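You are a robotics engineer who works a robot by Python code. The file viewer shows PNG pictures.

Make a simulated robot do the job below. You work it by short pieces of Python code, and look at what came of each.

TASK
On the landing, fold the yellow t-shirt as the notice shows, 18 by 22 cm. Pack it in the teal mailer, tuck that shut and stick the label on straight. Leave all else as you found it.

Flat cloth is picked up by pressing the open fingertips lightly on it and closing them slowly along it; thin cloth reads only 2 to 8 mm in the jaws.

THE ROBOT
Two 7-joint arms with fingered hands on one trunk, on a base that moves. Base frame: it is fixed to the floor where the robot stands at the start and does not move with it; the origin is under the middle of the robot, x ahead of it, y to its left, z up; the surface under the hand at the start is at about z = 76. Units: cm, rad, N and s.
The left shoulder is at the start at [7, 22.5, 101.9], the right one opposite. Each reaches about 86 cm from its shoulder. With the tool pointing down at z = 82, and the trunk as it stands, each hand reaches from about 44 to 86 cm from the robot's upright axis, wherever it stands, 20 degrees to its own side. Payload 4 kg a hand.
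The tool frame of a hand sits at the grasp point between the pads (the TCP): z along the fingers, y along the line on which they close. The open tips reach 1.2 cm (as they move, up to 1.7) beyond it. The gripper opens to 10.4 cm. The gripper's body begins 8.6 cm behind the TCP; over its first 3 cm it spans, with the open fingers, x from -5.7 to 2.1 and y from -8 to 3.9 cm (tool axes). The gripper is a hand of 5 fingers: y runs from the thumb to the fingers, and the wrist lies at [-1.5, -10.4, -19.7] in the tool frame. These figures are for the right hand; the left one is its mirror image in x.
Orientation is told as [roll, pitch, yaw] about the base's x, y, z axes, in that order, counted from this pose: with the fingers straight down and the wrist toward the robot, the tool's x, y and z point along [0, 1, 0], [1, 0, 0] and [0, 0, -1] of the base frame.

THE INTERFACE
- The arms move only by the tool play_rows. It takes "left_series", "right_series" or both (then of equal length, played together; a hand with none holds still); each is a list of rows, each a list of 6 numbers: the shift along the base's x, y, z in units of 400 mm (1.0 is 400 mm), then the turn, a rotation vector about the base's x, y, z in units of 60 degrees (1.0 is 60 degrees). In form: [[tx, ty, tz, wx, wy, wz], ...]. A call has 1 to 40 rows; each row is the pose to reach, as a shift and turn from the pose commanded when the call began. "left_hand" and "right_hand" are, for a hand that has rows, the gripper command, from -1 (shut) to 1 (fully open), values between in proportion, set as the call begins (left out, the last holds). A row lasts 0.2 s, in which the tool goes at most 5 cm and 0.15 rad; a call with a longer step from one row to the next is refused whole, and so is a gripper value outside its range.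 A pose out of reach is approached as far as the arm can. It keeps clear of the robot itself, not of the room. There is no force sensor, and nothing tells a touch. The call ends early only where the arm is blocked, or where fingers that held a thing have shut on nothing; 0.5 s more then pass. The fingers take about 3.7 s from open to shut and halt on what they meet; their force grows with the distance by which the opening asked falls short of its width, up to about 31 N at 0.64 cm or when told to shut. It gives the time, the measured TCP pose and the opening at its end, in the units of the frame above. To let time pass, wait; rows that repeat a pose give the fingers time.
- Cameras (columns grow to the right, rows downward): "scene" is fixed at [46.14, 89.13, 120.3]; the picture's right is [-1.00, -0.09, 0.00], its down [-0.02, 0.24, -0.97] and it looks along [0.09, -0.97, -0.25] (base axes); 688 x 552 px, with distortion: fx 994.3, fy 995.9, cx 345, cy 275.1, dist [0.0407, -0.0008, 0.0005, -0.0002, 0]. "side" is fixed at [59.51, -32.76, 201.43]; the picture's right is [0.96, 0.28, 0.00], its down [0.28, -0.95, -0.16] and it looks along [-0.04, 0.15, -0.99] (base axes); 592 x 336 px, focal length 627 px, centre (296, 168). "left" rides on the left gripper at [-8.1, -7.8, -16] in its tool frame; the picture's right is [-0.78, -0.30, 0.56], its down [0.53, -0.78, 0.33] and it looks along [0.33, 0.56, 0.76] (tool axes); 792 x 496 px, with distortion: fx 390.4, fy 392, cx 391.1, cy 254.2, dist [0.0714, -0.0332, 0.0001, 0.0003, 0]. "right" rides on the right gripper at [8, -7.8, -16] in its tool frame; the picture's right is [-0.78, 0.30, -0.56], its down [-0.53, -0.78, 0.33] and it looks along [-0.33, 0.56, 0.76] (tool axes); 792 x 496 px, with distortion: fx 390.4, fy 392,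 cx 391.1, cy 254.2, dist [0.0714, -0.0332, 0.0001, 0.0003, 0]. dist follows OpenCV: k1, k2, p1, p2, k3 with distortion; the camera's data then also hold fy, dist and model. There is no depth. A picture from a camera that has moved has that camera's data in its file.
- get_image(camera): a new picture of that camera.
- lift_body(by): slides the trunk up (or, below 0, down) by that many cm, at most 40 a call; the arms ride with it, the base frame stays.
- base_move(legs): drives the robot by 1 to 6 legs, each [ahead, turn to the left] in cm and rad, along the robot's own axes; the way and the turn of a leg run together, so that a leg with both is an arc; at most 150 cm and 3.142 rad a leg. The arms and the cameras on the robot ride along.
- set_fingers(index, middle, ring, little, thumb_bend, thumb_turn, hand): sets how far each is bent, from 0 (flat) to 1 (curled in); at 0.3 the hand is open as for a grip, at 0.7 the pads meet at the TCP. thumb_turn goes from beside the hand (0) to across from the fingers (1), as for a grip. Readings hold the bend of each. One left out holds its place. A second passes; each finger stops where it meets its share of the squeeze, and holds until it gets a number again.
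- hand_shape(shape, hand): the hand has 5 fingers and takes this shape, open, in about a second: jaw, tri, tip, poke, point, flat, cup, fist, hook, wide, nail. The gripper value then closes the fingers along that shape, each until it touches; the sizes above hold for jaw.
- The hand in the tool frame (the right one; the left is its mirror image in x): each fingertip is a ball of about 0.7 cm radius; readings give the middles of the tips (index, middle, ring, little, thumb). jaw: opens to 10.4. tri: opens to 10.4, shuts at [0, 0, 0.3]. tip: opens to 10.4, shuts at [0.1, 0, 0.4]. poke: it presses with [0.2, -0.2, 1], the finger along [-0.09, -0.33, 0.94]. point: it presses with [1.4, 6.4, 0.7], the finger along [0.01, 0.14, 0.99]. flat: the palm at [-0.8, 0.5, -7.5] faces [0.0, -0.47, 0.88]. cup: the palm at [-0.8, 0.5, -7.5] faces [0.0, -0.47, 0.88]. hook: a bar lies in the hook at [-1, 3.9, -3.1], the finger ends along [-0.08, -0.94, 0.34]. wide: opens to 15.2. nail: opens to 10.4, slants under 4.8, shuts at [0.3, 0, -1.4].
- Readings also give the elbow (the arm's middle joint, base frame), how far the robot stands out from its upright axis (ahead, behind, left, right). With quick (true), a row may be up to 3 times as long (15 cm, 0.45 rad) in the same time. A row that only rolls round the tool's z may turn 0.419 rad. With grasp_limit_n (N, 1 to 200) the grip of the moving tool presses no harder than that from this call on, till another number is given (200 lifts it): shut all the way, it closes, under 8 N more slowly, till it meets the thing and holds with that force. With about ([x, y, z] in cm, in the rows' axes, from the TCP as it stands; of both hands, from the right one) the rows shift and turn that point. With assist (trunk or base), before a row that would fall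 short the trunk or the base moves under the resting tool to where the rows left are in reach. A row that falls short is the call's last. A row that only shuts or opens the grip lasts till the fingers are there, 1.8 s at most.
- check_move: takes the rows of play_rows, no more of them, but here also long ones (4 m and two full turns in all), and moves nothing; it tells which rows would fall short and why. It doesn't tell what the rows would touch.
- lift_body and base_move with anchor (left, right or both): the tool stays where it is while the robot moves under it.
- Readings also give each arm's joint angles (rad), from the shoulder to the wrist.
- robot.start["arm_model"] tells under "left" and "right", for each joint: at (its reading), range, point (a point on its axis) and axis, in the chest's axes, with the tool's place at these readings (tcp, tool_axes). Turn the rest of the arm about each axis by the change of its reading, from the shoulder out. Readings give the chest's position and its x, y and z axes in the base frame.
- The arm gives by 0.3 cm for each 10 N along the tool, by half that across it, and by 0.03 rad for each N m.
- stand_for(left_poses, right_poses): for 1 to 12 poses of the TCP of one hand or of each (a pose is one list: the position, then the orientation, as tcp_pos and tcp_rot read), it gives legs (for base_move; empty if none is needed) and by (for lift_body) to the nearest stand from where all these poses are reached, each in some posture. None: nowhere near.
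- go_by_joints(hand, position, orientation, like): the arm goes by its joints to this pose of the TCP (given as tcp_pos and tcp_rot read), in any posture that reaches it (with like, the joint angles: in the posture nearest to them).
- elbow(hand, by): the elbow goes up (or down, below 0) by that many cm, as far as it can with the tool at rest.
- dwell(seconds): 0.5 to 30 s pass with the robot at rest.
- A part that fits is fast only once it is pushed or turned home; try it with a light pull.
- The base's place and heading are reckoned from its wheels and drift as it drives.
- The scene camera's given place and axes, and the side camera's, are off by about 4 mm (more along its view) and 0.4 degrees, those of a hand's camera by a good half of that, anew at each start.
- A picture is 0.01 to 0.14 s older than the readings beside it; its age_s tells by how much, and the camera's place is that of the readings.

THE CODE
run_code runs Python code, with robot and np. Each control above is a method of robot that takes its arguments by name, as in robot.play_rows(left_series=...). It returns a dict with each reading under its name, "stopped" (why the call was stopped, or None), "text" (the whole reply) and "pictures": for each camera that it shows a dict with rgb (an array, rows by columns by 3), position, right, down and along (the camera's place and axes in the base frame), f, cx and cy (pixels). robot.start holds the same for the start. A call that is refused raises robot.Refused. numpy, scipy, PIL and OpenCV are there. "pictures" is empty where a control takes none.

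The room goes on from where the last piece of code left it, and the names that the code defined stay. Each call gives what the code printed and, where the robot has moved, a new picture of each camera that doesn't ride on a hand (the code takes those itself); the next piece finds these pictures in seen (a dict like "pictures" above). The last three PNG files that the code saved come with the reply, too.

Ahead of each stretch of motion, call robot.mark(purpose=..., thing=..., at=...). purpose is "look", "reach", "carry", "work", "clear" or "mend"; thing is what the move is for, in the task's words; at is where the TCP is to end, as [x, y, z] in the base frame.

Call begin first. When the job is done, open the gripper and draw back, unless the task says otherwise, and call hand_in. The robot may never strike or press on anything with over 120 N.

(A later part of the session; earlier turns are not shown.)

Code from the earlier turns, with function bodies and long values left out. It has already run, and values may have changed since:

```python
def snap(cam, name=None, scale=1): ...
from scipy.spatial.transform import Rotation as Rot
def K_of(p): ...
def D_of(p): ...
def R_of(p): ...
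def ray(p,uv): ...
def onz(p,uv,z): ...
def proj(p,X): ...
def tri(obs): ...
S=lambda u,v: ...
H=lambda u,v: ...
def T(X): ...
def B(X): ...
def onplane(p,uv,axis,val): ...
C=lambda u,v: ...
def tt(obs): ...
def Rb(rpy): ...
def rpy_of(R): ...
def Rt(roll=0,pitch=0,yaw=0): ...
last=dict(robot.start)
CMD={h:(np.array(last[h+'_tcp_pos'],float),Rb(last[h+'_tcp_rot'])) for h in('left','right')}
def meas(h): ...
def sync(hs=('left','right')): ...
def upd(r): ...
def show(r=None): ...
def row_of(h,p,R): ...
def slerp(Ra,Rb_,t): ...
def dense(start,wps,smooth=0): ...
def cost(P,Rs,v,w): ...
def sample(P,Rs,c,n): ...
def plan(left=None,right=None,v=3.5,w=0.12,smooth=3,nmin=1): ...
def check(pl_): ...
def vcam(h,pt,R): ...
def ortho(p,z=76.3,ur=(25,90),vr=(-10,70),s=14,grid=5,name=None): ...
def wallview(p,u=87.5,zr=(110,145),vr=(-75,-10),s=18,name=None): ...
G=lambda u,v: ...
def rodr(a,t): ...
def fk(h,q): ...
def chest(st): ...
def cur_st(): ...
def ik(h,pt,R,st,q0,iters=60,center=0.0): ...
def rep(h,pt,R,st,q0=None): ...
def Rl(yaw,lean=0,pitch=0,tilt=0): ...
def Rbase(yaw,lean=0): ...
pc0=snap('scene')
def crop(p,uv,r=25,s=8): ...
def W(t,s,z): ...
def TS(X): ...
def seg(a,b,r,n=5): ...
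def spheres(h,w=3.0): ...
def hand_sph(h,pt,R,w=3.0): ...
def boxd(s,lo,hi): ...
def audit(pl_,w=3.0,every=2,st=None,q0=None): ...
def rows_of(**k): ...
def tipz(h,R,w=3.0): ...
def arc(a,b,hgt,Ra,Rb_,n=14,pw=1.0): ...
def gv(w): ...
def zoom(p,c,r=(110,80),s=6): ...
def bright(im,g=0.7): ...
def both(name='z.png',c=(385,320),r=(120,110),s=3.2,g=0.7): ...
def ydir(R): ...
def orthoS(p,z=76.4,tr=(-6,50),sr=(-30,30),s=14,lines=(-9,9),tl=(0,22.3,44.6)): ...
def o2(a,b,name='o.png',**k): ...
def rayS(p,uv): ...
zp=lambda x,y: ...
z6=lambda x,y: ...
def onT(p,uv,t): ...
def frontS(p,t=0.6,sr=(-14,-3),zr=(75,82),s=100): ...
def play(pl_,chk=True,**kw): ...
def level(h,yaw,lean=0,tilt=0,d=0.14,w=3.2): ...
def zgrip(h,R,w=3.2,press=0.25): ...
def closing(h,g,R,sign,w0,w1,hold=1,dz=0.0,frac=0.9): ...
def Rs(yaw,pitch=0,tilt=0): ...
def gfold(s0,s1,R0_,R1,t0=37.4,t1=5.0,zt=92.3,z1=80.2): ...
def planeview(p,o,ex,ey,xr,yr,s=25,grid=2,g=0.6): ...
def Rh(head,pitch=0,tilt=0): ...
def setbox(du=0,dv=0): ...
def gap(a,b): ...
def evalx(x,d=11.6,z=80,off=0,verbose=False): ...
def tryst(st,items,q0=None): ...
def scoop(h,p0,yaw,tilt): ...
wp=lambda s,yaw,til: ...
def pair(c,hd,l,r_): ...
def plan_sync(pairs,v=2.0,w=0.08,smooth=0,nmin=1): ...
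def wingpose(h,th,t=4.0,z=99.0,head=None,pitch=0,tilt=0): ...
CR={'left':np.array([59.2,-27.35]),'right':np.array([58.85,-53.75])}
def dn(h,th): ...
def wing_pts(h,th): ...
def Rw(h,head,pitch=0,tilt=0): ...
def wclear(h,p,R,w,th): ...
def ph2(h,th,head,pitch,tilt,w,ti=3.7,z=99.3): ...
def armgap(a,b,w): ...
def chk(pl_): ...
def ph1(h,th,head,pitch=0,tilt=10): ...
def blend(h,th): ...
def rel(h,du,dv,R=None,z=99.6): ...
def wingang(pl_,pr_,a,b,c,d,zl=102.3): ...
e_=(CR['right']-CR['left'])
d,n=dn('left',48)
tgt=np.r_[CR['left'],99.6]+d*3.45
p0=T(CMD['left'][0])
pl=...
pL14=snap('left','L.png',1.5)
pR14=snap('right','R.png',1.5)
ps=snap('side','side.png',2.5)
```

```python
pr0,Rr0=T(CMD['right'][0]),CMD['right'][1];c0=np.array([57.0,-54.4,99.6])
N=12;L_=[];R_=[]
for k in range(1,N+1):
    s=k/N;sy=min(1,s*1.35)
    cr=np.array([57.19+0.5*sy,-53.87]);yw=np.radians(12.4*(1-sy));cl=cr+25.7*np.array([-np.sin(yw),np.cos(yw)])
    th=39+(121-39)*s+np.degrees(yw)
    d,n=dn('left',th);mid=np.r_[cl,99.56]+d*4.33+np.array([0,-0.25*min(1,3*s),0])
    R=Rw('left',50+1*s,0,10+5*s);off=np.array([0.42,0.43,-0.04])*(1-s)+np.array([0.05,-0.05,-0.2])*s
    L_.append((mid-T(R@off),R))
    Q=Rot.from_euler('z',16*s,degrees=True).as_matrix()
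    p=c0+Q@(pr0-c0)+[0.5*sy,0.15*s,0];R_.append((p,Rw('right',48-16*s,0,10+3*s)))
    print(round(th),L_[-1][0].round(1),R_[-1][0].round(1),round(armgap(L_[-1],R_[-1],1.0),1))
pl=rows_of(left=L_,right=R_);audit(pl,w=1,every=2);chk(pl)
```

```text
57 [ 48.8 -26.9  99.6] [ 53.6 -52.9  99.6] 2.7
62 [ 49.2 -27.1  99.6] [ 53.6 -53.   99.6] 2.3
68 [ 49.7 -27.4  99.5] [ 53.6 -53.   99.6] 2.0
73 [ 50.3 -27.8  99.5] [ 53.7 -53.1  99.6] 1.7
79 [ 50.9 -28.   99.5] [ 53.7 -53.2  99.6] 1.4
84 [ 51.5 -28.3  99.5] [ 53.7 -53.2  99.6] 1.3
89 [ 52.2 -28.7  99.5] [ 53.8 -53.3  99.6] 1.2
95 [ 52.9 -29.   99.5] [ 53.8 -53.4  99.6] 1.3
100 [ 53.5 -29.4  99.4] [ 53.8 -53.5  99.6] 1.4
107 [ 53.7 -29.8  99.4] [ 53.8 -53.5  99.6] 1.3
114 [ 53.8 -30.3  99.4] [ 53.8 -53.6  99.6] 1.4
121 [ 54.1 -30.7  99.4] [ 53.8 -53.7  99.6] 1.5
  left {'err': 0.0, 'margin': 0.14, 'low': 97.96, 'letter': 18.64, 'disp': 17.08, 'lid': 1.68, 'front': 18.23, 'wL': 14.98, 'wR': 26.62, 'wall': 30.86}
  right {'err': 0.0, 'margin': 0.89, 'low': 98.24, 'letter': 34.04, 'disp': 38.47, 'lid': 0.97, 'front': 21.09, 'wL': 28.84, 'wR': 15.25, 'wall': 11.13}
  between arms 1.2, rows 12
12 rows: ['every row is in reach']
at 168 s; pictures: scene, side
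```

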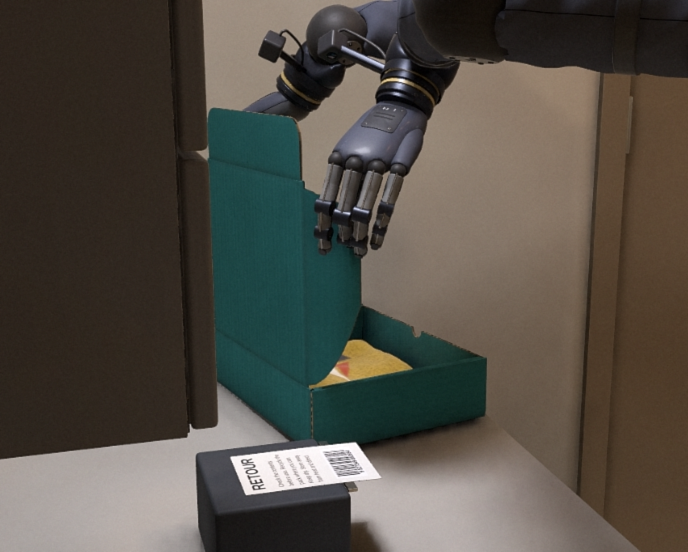

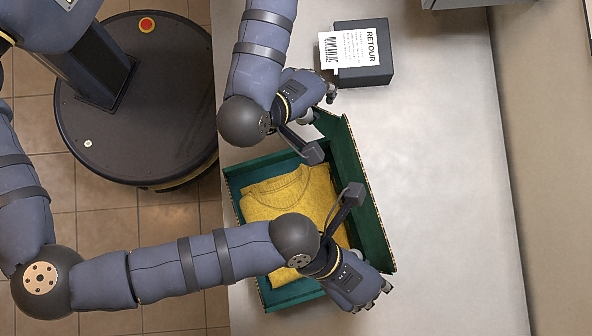

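```python
robot.mark(purpose='work',thing='left wing of the teal mailer',at=pl['left'][-1][0].tolist())
r=play({h:s[:9] for h,s in pl.items()});show();print(last['left_fingertips'],last['right_fingertips'])
pL15=snap('left','L.png',1.5);pR15=snap('right','R.png',1.5);ps=snap('side','side.png',2.5)
```

```text
stopped: None clock 170.1 base [1.44, 2.5, -0.124] chest z 119.2
  left T [ 53.52 -29.33  99.46] rpy [-13.6   0.   50.7] err [-0.    0.05  0.02] w 1.8 elbow [ 44.7  -2.7 121.5] q [ 1.65 -0.13 -1.72  1.1   1.2  -1.91  2.62]
  right T [ 53.77 -53.66  99.59] rpy [ 11.8  -0.2 -36.3] err [-0.06 -0.2  -0.01] w 1.71 elbow [ 11.01 -51.68 120.7 ] q [ 1.64  0.73 -1.71  1.29  1.3  -0.9   0.9 ]
[[-0.59, 3.48, 0.4], [1.14, 1.18, -0.21], [2.77, 2.7, 0.0], [4.37, 3.04, -1.22], [-0.13, 0.3, -0.07]] [[0.16, 3.08, 0.28], [-0.92, -0.08, -0.69], [-2.81, 1.89, 0.0], [-4.16, 2.35, -1.13], [0.83, 0.01, -0.01]]
at 170 s; pictures: scene, side, L.png, R.png, side.png
```

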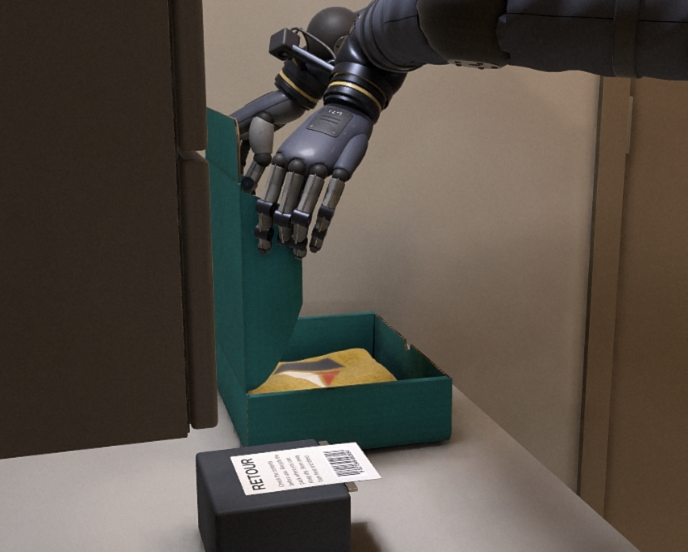

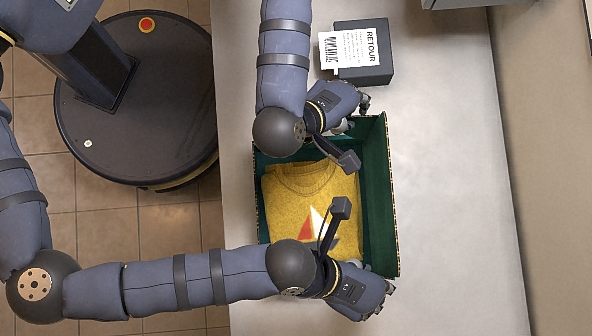

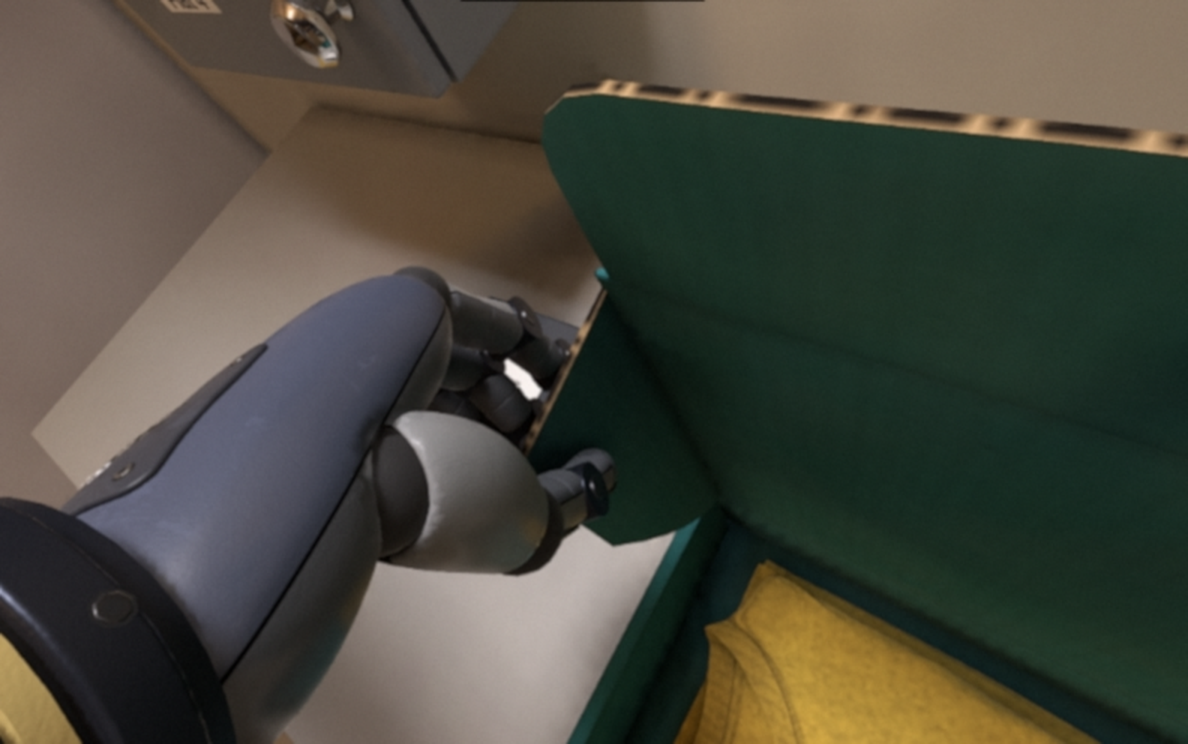

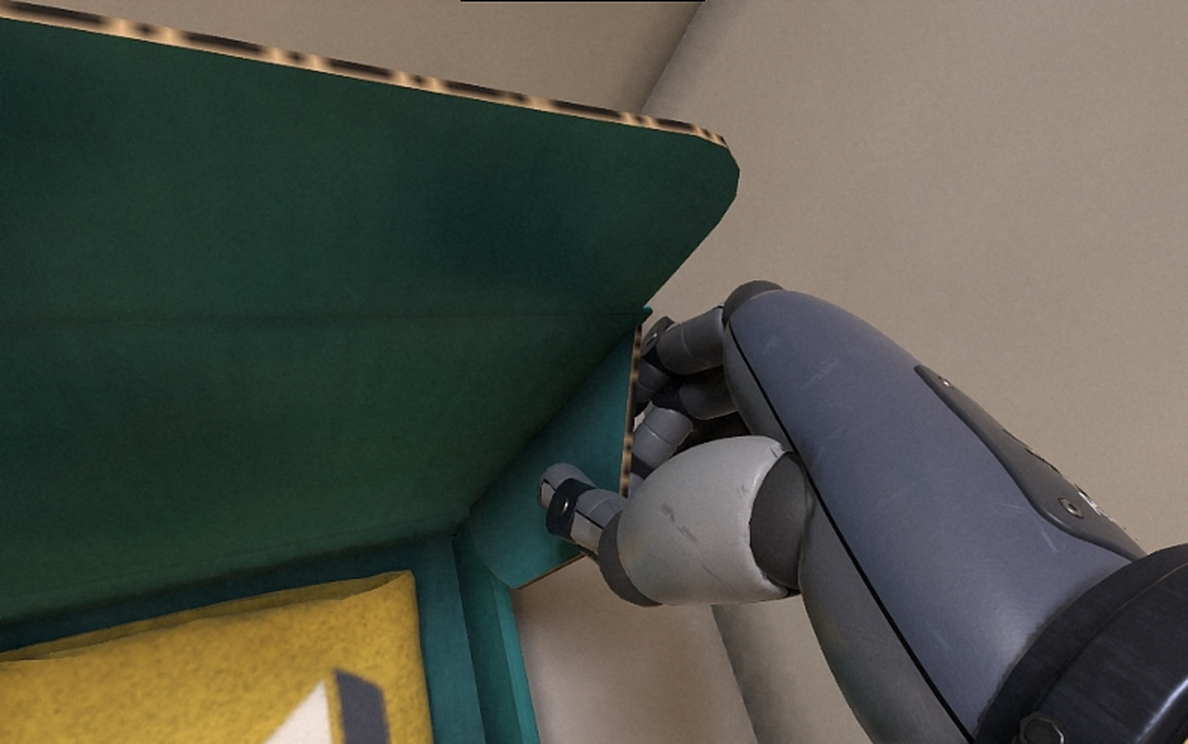

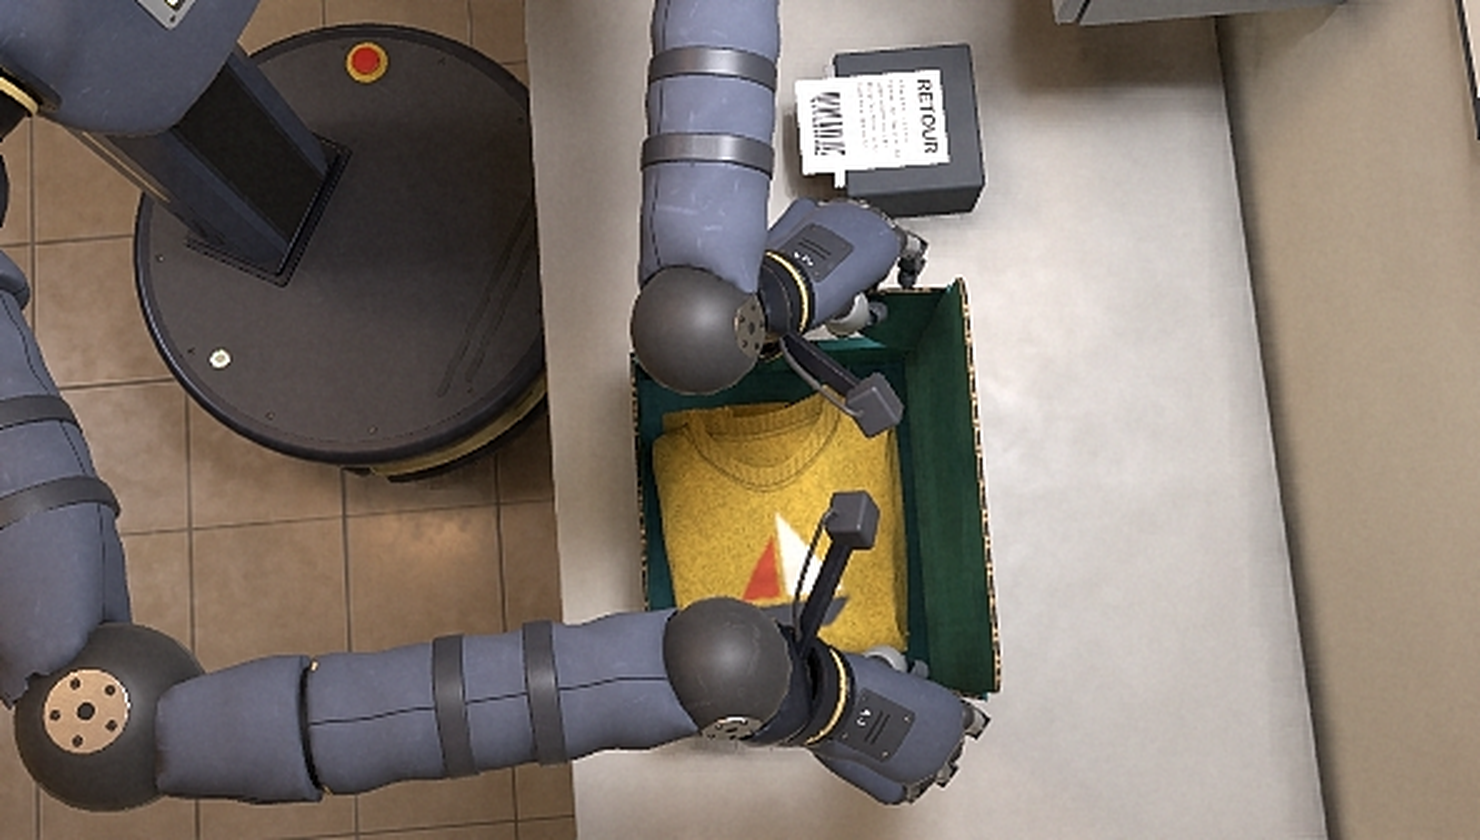

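```python
wingang(pL15,pR15,(605,292),(527,452),(635,328),(622,497))
print('front L',onplane(ps,[S(631,354)],2,82.6),'flap top',onplane(ps,[S(963,285)],2,110.5),onplane(ps,[S(997,686)],2,110.5))
for h in('left','right'):
    p,R=meas(h);print(h,(T(p)+T(np.array(last[h+'_fingertips'])@R.T)).round(2)[[0,1,2,4]].tolist())
```

```text
L notch [ 57.97 -28.9  104.3 ] ang 80.4 4.8 R notch [ 57.29 -54.72 104.1 ] ang 103.8 4.6
front L [ 37.36 -26.83  82.6 ] flap top [ 58.89 -30.15 110.5 ] [ 58.37 -53.75 110.5 ]
left [[56.25, -27.06, 99.21], [53.38, -27.68, 99.4], [53.15, -25.53, 98.81], [53.8, -29.17, 99.56]]
right [[56.38, -55.32, 99.36], [53.09, -54.45, 100.08], [53.67, -57.0, 99.02], [54.26, -53.02, 99.77]]
at 170 s; pictures: none, as the robot has not moved
```

```python
pr0=T(CMD['right'][0]);c0=np.array([56.6,-55.1,99.6]);pl0=T(CMD['left'][0])
N=6;L_=[];R_=[]
for k in range(1,N+1):
    s=k/N
    th=81+39*s;d,n=dn('left',th);d0,_=dn('left',81)
    cl=np.array([-0.5*s,0.5*s,0])
    R=Rw('left',50.75+3.25*s,0,13.75+5*s)
    L_.append((pl0+cl+(d-d0)*4.35+[0.25*s,0.25*s,0],R))
    s2=min(1,s*1.3);Q=Rot.from_euler('z',12*s2,degrees=True).as_matrix()
    R_.append((c0+Q@(pr0-c0)+[0,0.6*s,0],Rw('right',36-12*s2,0,12.25+2*s2)))
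    print(round(th),L_[-1][0].round(1),R_[-1][0].round(1),round(armgap(L_[-1],R_[-1],1.0),1))
pl=rows_of(left=L_,right=R_);audit(pl,w=1,every=2)
if min(armgap(a,b,1.0) for a,b in zip(L_,R_))>0.8:
    robot.mark(purpose='work',thing='left wing of the teal mailer',at=pl['left'][-1][0].tolist())
    r=play(pl);show();print(last['left_fingertips'],last['right_fingertips'])
    pL16=snap('left','L.png',1.5);pR16=snap('right','R.png',1.5);ps=snap('side','side.png',2.5)
```

```text
88 [ 53.4 -29.7  99.4] [ 53.8 -53.5  99.6] 1.6
94 [ 53.4 -30.1  99.4] [ 53.7 -53.5  99.6] 1.9
100 [ 53.4 -30.5  99.4] [ 53.6 -53.6  99.6] 2.2
107 [ 53.5 -30.8  99.4] [ 53.6 -53.6  99.6] 2.5
114 [ 53.6 -31.2  99.4] [ 53.5 -53.6  99.6] 2.7
120 [ 53.8 -31.5  99.4] [ 53.5 -53.5  99.6] 2.5
  left {'err': 0.0, 'margin': 0.15, 'low': 97.85, 'letter': 19.18, 'disp': 17.98, 'lid': 2.33, 'front': 20.12, 'wL': 14.94, 'wR': 25.97, 'wall': 30.66}
  right {'err': 0.0, 'margin': 0.95, 'low': 98.22, 'letter': 36.96, 'disp': 39.21, 'lid': 0.94, 'front': 21.23, 'wL': 29.51, 'wR': 15.22, 'wall': 11.07}
  between arms 1.6, rows 6
stopped: None clock 171.8 base [1.44, 2.5, -0.124] chest z 119.45
  left T [ 53.9  -31.32  99.53] rpy [-18.5  -0.3  54.2] err [0.09 0.17 0.09] w 2.51 elbow [ 43.3   -4.41 120.4 ] q [ 1.61 -0.2  -1.7   1.01  1.09 -1.92  2.67]
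  right T [ 53.44 -53.96  99.54] rpy [ 13.4  -0.5 -24.5] err [-0.11 -0.48 -0.06] w 1.95 elbow [ 10.42 -52.1  119.6 ] q [ 1.58  0.75 -1.63  1.22  1.51 -0.84  0.51]
[[-0.6, 3.55, 0.25], [1.16, 0.97, -0.27], [2.77, 2.7, 0.0], [4.37, 3.04, -1.22], [0.05, -0.26, -0.06]] [[0.19, 3.49, 0.44], [-0.98, 0.02, -0.53], [-2.81, 1.89, 0.0], [-4.16, 2.35, -1.13], [0.88, 0.06, -0.03]]
at 172 s; pictures: scene, side, L.png, R.png, side.png
```

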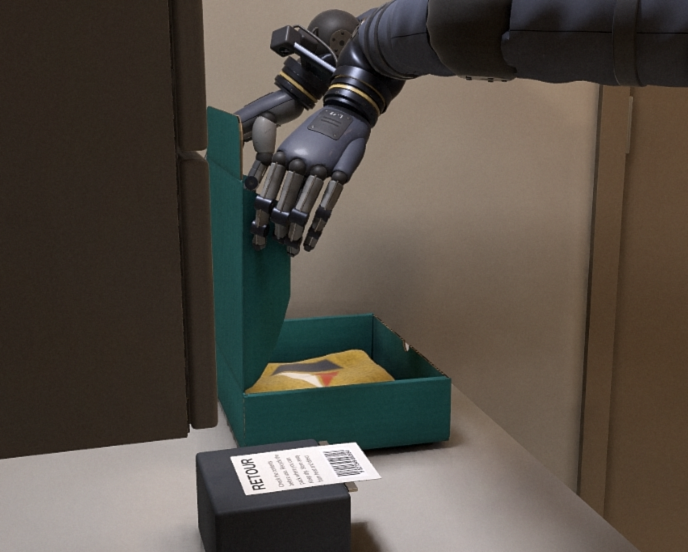

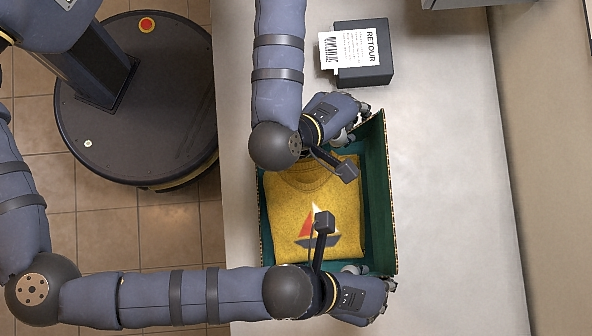

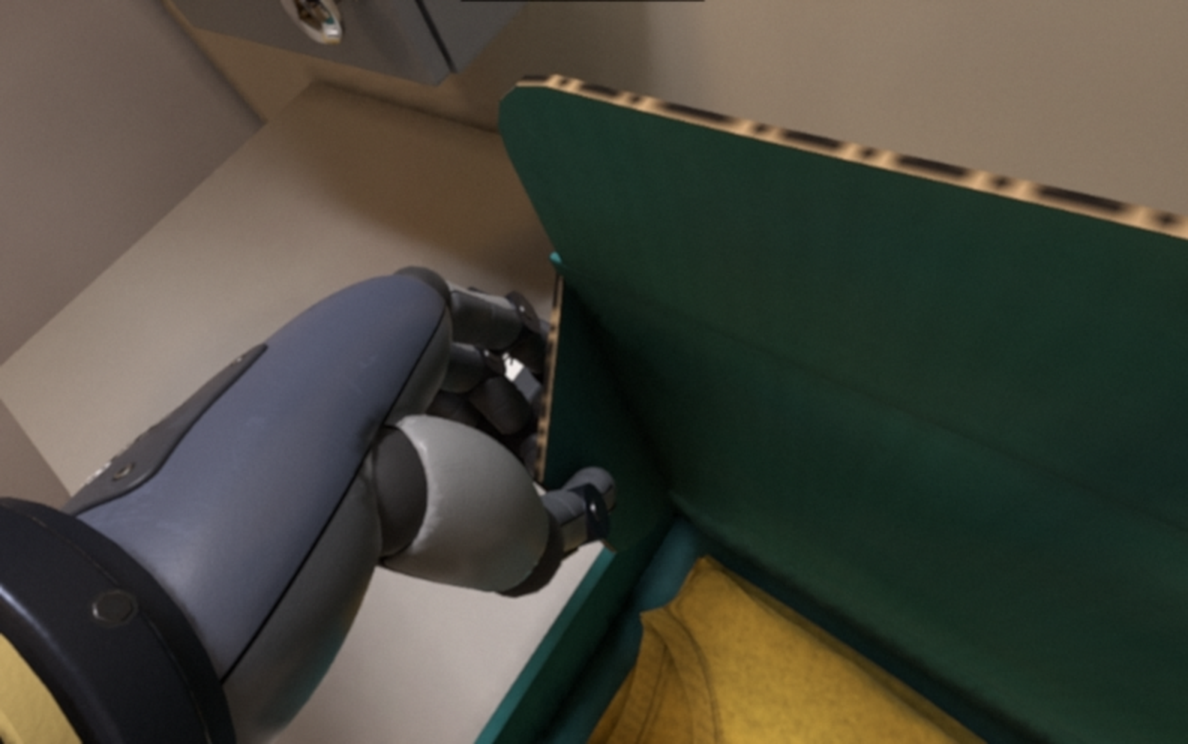

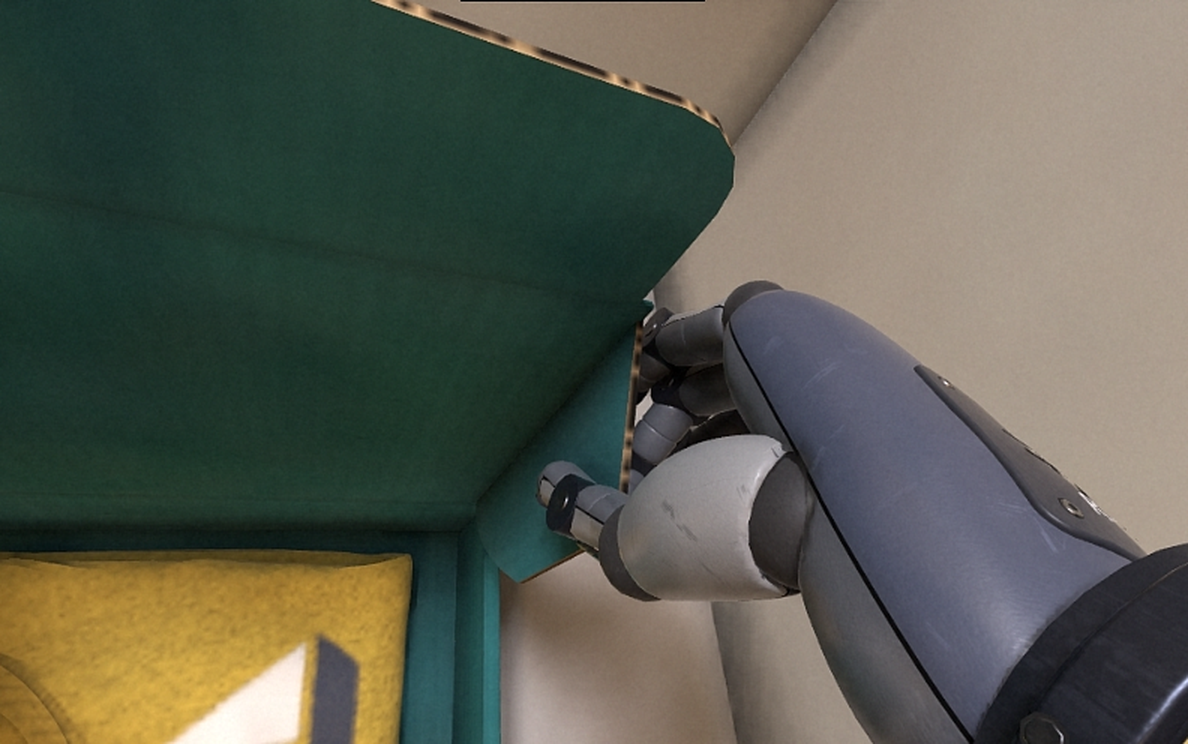

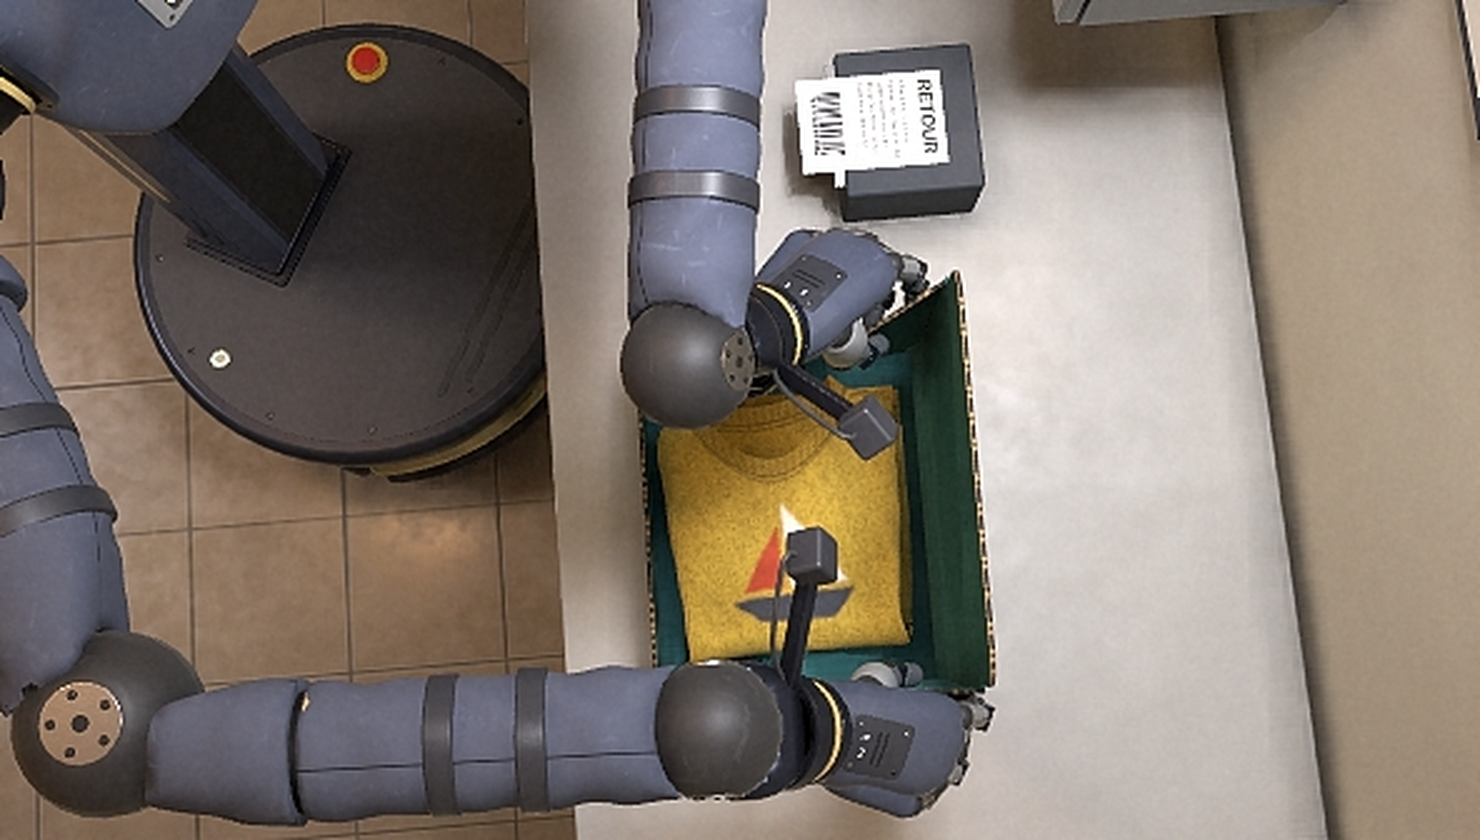

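```python
pc=snap('scene','scene.png',2)
wingang(pL16,pR16,(562,277),(543,481),(636,324),(622,492))
print('L notch tri',tt([(pL16,H(562,277)),(ps,S(946,289))]))
print('flap top',onplane(ps,[S(958,277)],2,110.5),onplane(ps,[S(992,680)],2,110.5))
for h in('left','right'):
    p,R=meas(h);print(h,(T(p)+T(np.array(last[h+'_fingertips'])@R.T)).round(2)[[0,1,2,4]].tolist())
print('rim back L',onplane(pc,[C(489,784)],1,-26.3),'front L',onplane(pc,[C(902,756)],1,-26.3),'orig',onplane(pc0,[C(490,810)],1,-26.1),onplane(pc0,[C(899,772)],1,-26.1))
```

```text
L notch [ 58.04 -28.56 104.3 ] ang 115.2 5.7 R notch [ 57.19 -54.44 104.1 ] ang 93.4 4.6
L notch tri (array([ 58.51, -28.57, 104.05]), array([0.4, 0.4]))
flap top [ 58.64 -29.64 110.5 ] [ 58.12 -53.39 110.5 ]
left [[56.5, -28.82, 99.5], [53.5, -29.83, 99.42], [53.35, -27.58, 98.66], [53.69, -31.49, 99.57]]
right [[56.74, -55.14, 99.19], [53.01, -54.94, 99.83], [54.04, -57.23, 98.91], [53.85, -53.21, 99.77]]
rim back L [ 59.34 -26.3   84.56] front L [ 37.21 -26.3   83.85] orig [ 59.36 -26.1   83.26] [ 37.44 -26.1   83.05]
at 172 s; pictures: scene.png
```

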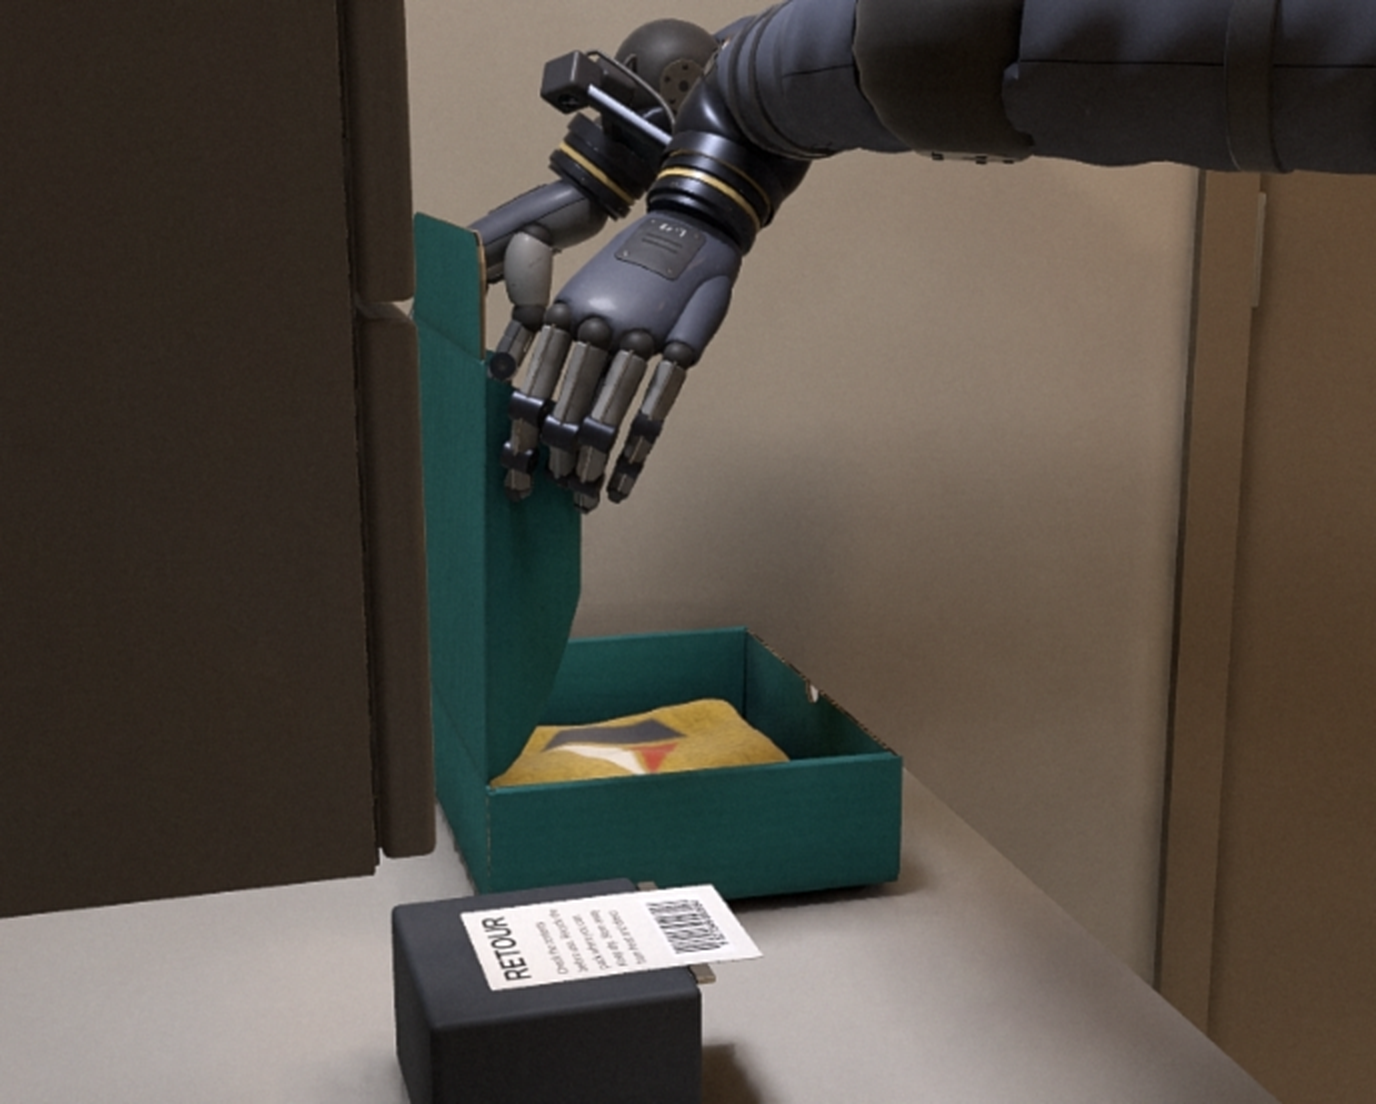

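```python
pl0,pr0=T(CMD['left'][0]),T(CMD['right'][0])
N=5;L_=[];R_=[]
for k in range(1,N+1):
    s=k/N;sd=min(1,s*1.7)
    d,_=dn('left',120-27*s);d0,_=dn('left',120)
    L_.append((pl0+(d-d0)*4.35+np.array([0.2,0.9,-1.0])*sd,Rw('left',54-8*s,0,18.75-5*s)))
    R_.append((pr0+np.array([0.4,0.35,0])*sd,CMD['right'][1]))
pl=rows_of(left=L_,right=R_)
robot.mark(purpose='clear',thing='wings of the teal mailer',at=pl['left'][-1][0].tolist())
r=play(pl);show();print(last['left_fingertips'],last['right_fingertips'])
pL17=snap('left','L.png',1.5);pR17=snap('right','R.png',1.5);ps=snap('side','side.png',2.5)
```

```text
stopped: None clock 173.8 base [1.44, 2.5, -0.124] chest z 119.45
  left T [ 53.42 -28.63  98.56] rpy [-13.7  -0.1  45.9] err [-0.01 -0.    0.12] w 2.48 elbow [ 45.91  -1.23 120.4 ] q [ 1.61 -0.08 -1.69  1.21  1.11 -1.9   2.59]
  right T [ 53.91 -53.26  99.51] rpy [ 13.5  -0.3 -24. ] err [-0.04 -0.13 -0.09] w 1.83 elbow [ 10.85 -51.83 119.6 ] q [ 1.58  0.74 -1.63  1.21  1.51 -0.84  0.51]
[[-0.56, 3.72, 0.32], [1.24, 1.04, -0.3], [2.77, 2.7, 0.0], [4.37, 3.04, -1.22], [0.23, -0.16, -0.16]] [[0.28, 3.41, 0.35], [-1.0, 0.18, -0.66], [-2.81, 1.89, 0.0], [-4.16, 2.35, -1.13], [0.88, 0.06, -0.03]]
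at 174 s; pictures: scene, side, L.png, R.png, side.png
```

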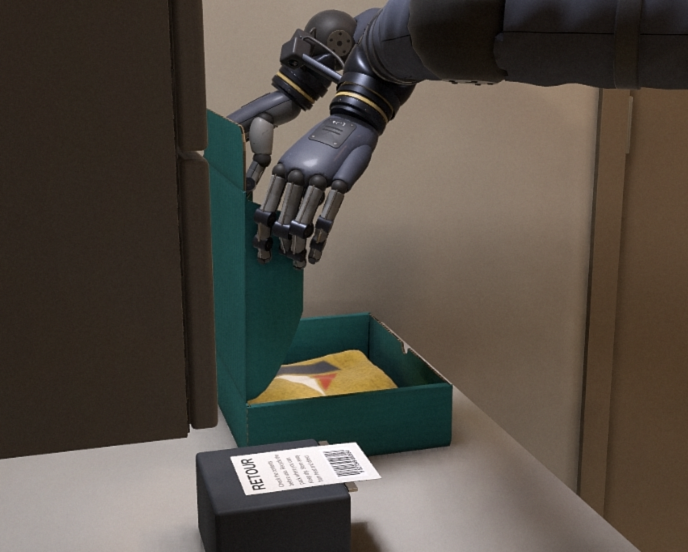

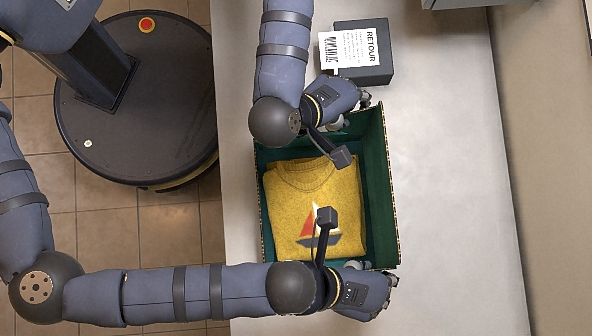

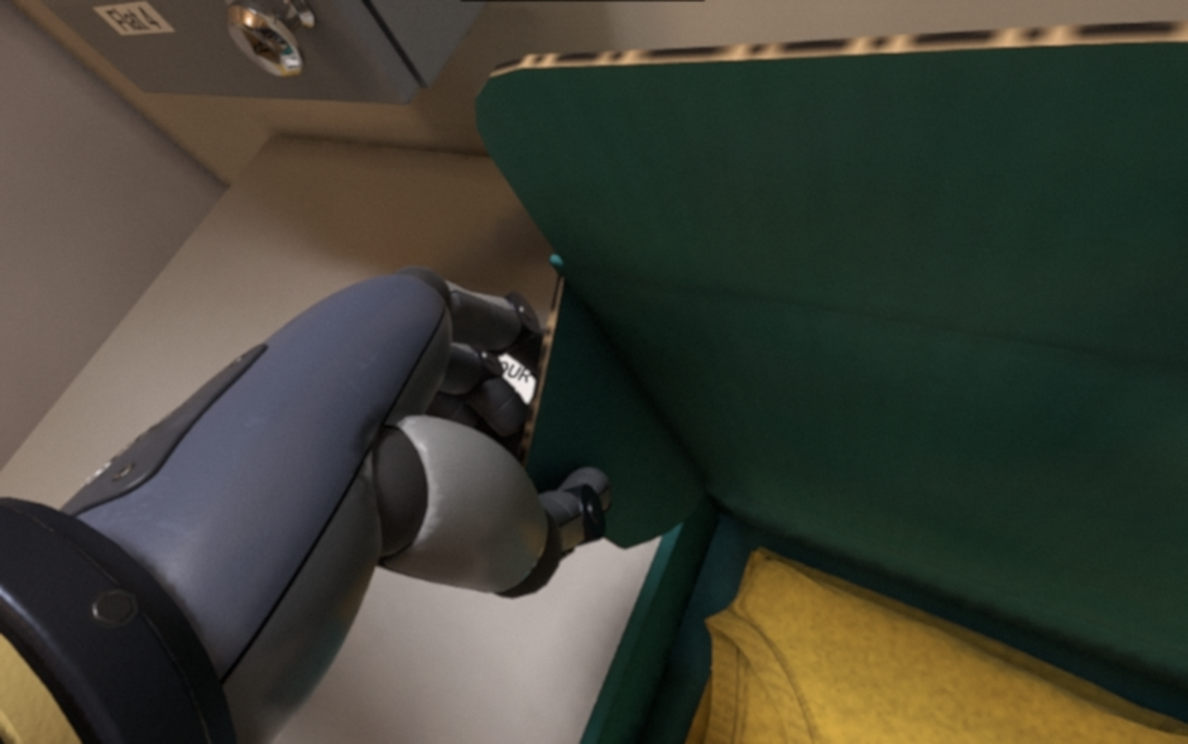

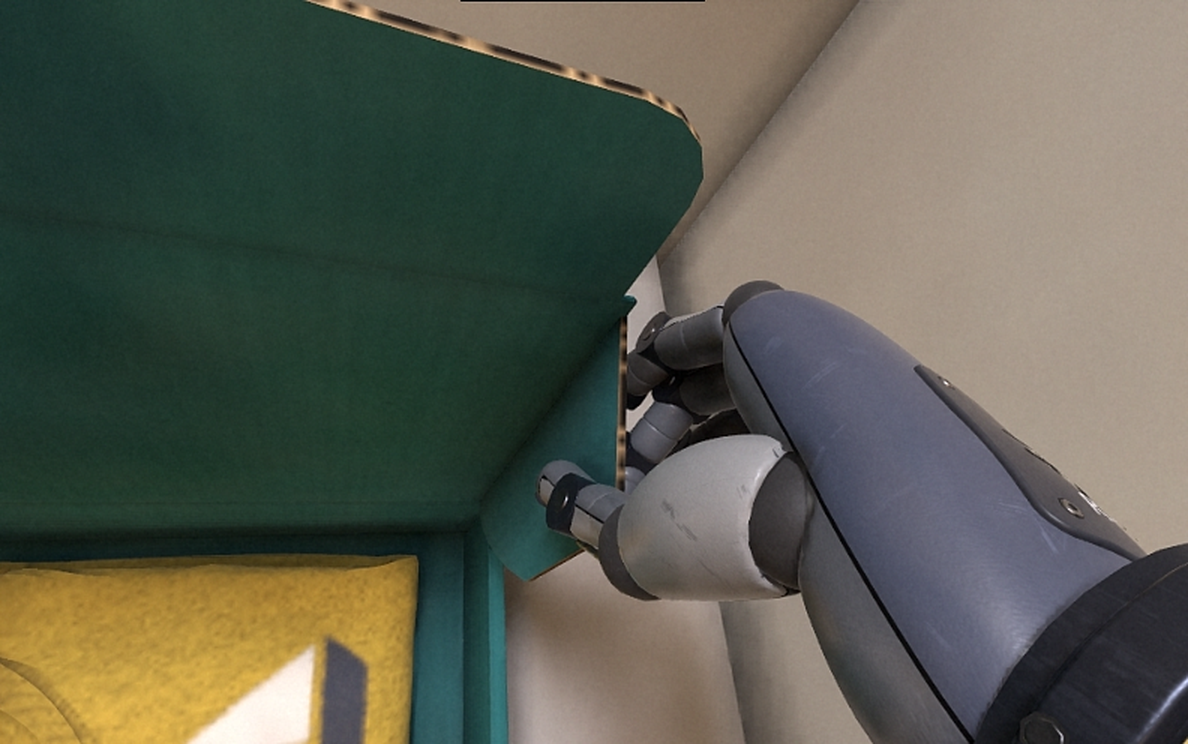

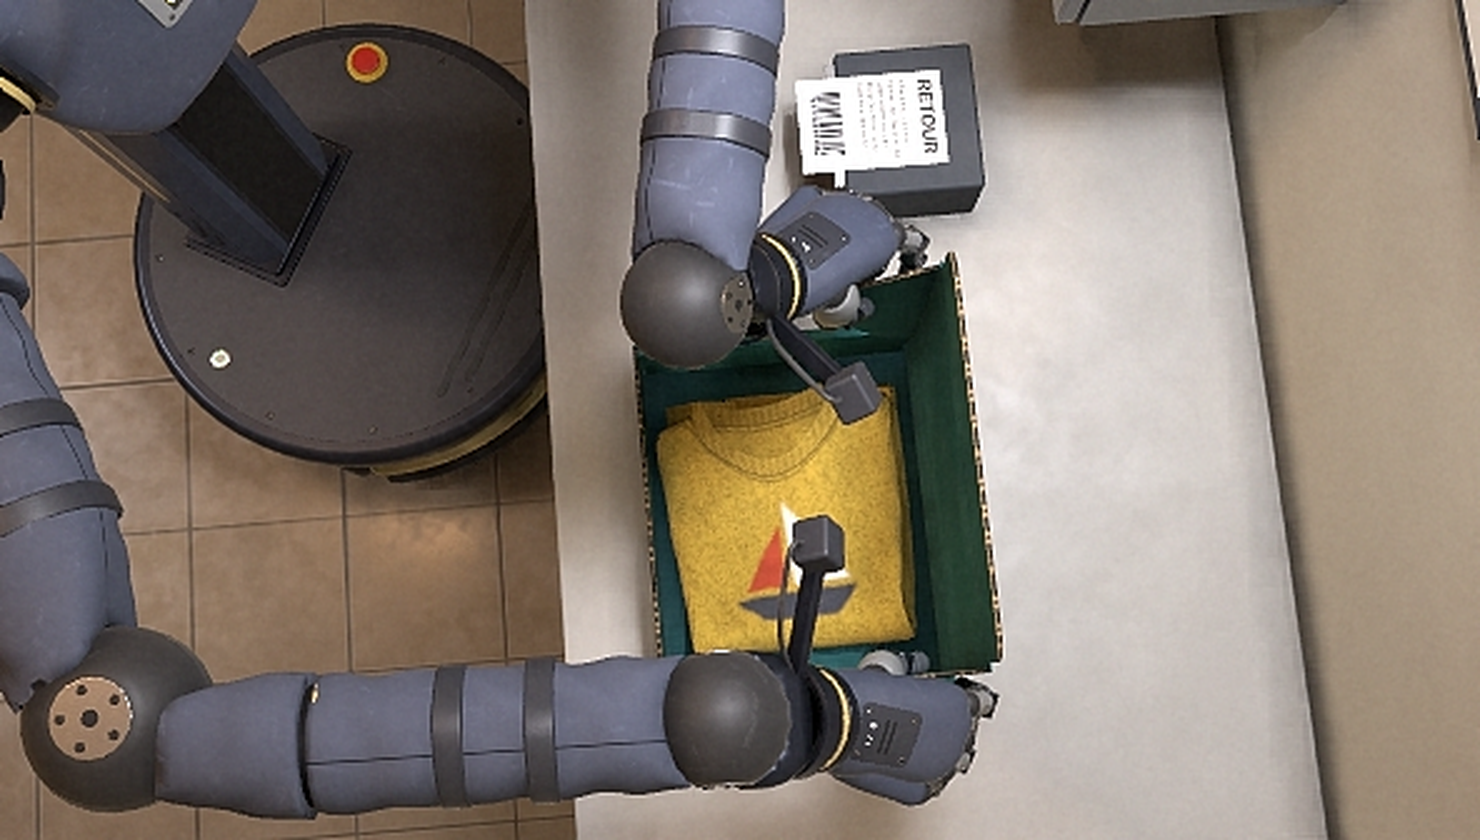

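```python
wingang(pL17,pR17,(563,280),(526,466),(620,318),(618,490))
print('flap top',onplane(ps,[S(955,260)],2,110.5),onplane(ps,[S(1000,655)],2,110.5))
CR['left']=np.array([57.85,-27.5]);CR['right']=np.array([57.85,-53.45])
e_=(CR['right']-CR['left'])
LIDP=np.array([np.r_[CR['left']+e_*s,z] for s in np.linspace(0,1,80) for z in np.arange(94,110.9,0.3) if z<104.5 or 0.02<s<0.98])
pl0,pr0=T(CMD['left'][0]),T(CMD['right'][0]);Rl0,Rr0=CMD['left'][1],CMD['right'][1]
pre=rows_of(left=[(pl0+[0,0.05,0],Rl0),(pl0+[-0.1,0.2,0.1],Rl0),(pl0+[-0.2,0.35,0.5],Rl0)],right=[(pr0,Rr0),(pr0+[-0.1,-0.1,0.1],Rr0),(pr0+[-0.2,-0.2,0.5],Rr0)])
sv={h:CMD[h] for h in CMD}
for h in pre:CMD[h]=pre[h][-1]
p2=plan(left=[(pl0+[-0.8,0.8,6.0],Rw('left',42,0,12)),([50.5,-23,106.5],Rw('left',22,2,8)),([48,-16,106],Rw('left',-5,5,4))],
        right=[(pr0+[-0.7,-0.5,6.0],Rw('right',22,0,10)),([53.2,-51,112.6],Rw('right',14,-2,5)),([57.2,-42,113.4],Rh(0,-5,0))],v=2.8,w=0.12,smooth=1)
for h in pre:CMD[h]=sv[h]
pl={h:pre[h]+p2[h] for h in pre}
for i in range(len(pl['left'])):
    w=min(3.2,0.8+0.56*(i+1))
    print(i,[np.round(wclear(h,T(pl[h][i][0]),pl[h][i][1],w,88),1).tolist() for h in('left','right')],round(armgap(*[(T(pl[h][i][0]),pl[h][i][1]) for h in('left','right')],w),1))
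audit(pl,w=3.2)
```

```text
L notch [ 57.46 -27.82 104.3 ] ang 94.7 4.8 R notch [ 57.78 -53.19 104.1 ] ang 88.0 4.6
flap top [ 58.57 -28.59 110.5 ] [ 58.73 -52.02 110.5 ]
0 [[-0.6, 1.5, 1.6], [-0.6, 0.2, 0.5]] 4.0
1 [[-0.6, 1.5, 1.7], [-0.6, 0.3, 0.6]] 4.2
2 [[-0.7, 1.6, 1.8], [-0.8, 0.3, 0.7]] 4.5
3 [[-0.4, 1.6, 1.9], [-0.6, 0.6, 0.8]] 4.1
4 [[0.6, 2.5, 2.3], [0.9, 2.6, 1.3]] 3.9
5 [[2.2, 3.0, 3.4], [3.1, 4.9, 0.5]] 4.6
6 [[3.8, 4.2, 4.8], [5.3, 7.3, 0.7]] 5.8
7 [[5.3, 5.9, 6.2], [7.4, 9.6, 1.5]] 7.6
8 [[6.5, 7.4, 7.6], [8.2, 10.7, 1.1]] 8.8
9 [[7.8, 9.1, 8.9], [8.9, 11.7, 0.8]] 10.3
10 [[9.2, 10.9, 10.3], [10.3, 12.9, 1.0]] 12.1
11 [[10.6, 12.8, 11.6], [12.0, 14.3, 1.7]] 14.1
  left {'err': 0.0, 'margin': 0.17, 'low': 97.07, 'letter': 14.62, 'disp': 16.04, 'lid': 1.58, 'front': 19.97, 'wL': 14.07, 'wR': 27.22, 'wall': 32.92}
  right {'err': 0.0, 'margin': 0.7, 'low': 98.22, 'letter': 26.81, 'disp': 37.9, 'lid': -0.01, 'front': 20.83, 'wL': 28.97, 'wR': 15.22, 'wall': 11.32}
  between arms 3.9, rows 12
at 174 s; pictures: none, as the robot has not moved
```

```python
pre=rows_of(left=[(pl0+[0,0.1,0],Rl0),(pl0+[-0.1,0.4,0.05],Rl0),(pl0+[-0.2,0.7,0.2],Rl0),(pl0+[-0.3,0.9,0.9],Rl0)],right=[(pr0,Rr0),(pr0+[-0.15,-0.1,0.05],Rr0),(pr0+[-0.35,-0.4,0.2],Rr0),(pr0+[-0.6,-0.75,0.9],Rr0)])
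for h in pre:CMD[h]=pre[h][-1]
p2=plan(left=[(pl0+[-0.9,1.3,6.0],Rw('left',42,0,12)),([50.5,-23,106.5],Rw('left',22,2,8)),([48,-16,106],Rw('left',-5,5,4))],
        right=[(pr0+[-1.7,-1.3,6.0],Rw('right',22,0,10)),([52.0,-52,113.0],Rw('right',14,-2,5)),([57.2,-42,113.8],Rh(0,-5,0))],v=2.9,w=0.12,smooth=1)
for h in pre:CMD[h]=sv[h]
pl={h:pre[h]+p2[h] for h in pre}
ok=True
for i in range(len(pl['left'])):
    w=min(4.2,0.8+0.56*(i+1))
    print(i,[np.round(wclear(h,T(pl[h][i][0]),pl[h][i][1],w,88),1).tolist() for h in('left','right')],round(armgap(*[(T(pl[h][i][0]),pl[h][i][1]) for h in('left','right')],w),1))
robot.mark(purpose='reach',thing='front flap of the teal mailer',at=pl['right'][-1][0].tolist())
r=play(pl,left_hand=gv(4.2),right_hand=gv(4.2));show()
pL18=snap('left','L.png',1.5);pR18=snap('right','R.png',1.5);ps=snap('side','side.png',2.5)
```

```text
0 [[-0.6, 1.4, 1.6], [-0.6, 0.2, 0.5]] 4.0
1 [[-0.8, 1.3, 1.8], [-0.6, 0.3, 0.6]] 4.4
2 [[-0.4, 1.3, 1.9], [-0.7, 0.2, 1.0]] 5.0
3 [[-0.0, 1.3, 1.9], [-0.2, 0.2, 1.2]] 5.6
4 [[0.3, 1.4, 2.1], [0.1, 1.2, 1.7]] 5.4
5 [[1.4, 2.7, 2.5], [1.9, 3.6, 2.3]] 5.3
6 [[2.8, 3.4, 3.6], [4.0, 6.1, 1.6]] 5.9
7 [[4.1, 4.7, 4.9], [6.3, 8.6, 1.6]] 7.0
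8 [[5.5, 6.2, 6.2], [8.3, 10.8, 2.3]] 8.3
9 [[6.7, 7.7, 7.6], [8.6, 11.3, 1.5]] 9.1
10 [[7.9, 9.4, 8.9], [9.2, 12.2, 1.2]] 10.5
11 [[9.1, 11.2, 10.2], [10.6, 13.4, 1.5]] 12.3
12 [[10.5, 13.1, 11.5], [12.4, 14.7, 2.3]] 14.3
stopped: None clock 178.5 base [1.44, 2.5, -0.124] chest z 119.23
  left T [ 48.04 -15.97 105.97] rpy [-4.1 -4.9 -5. ] err [ 0.04  0.03 -0.03] w 4.15 elbow [ 49.84  15.15 131.2 ] q [ 1.98  0.42 -1.8   2.11  1.19 -1.62  2.1 ]
  right T [ 57.2  -41.99 113.85] rpy [-0.1  5.1 -0.3] err [0.   0.01 0.05] w 4.09 elbow [ 18.32 -46.02 127.6 ] q [ 1.85  0.43 -1.58  1.06  1.65 -1.23  0.16]
at 178 s; pictures: scene, side, L.png, R.png, side.png
```

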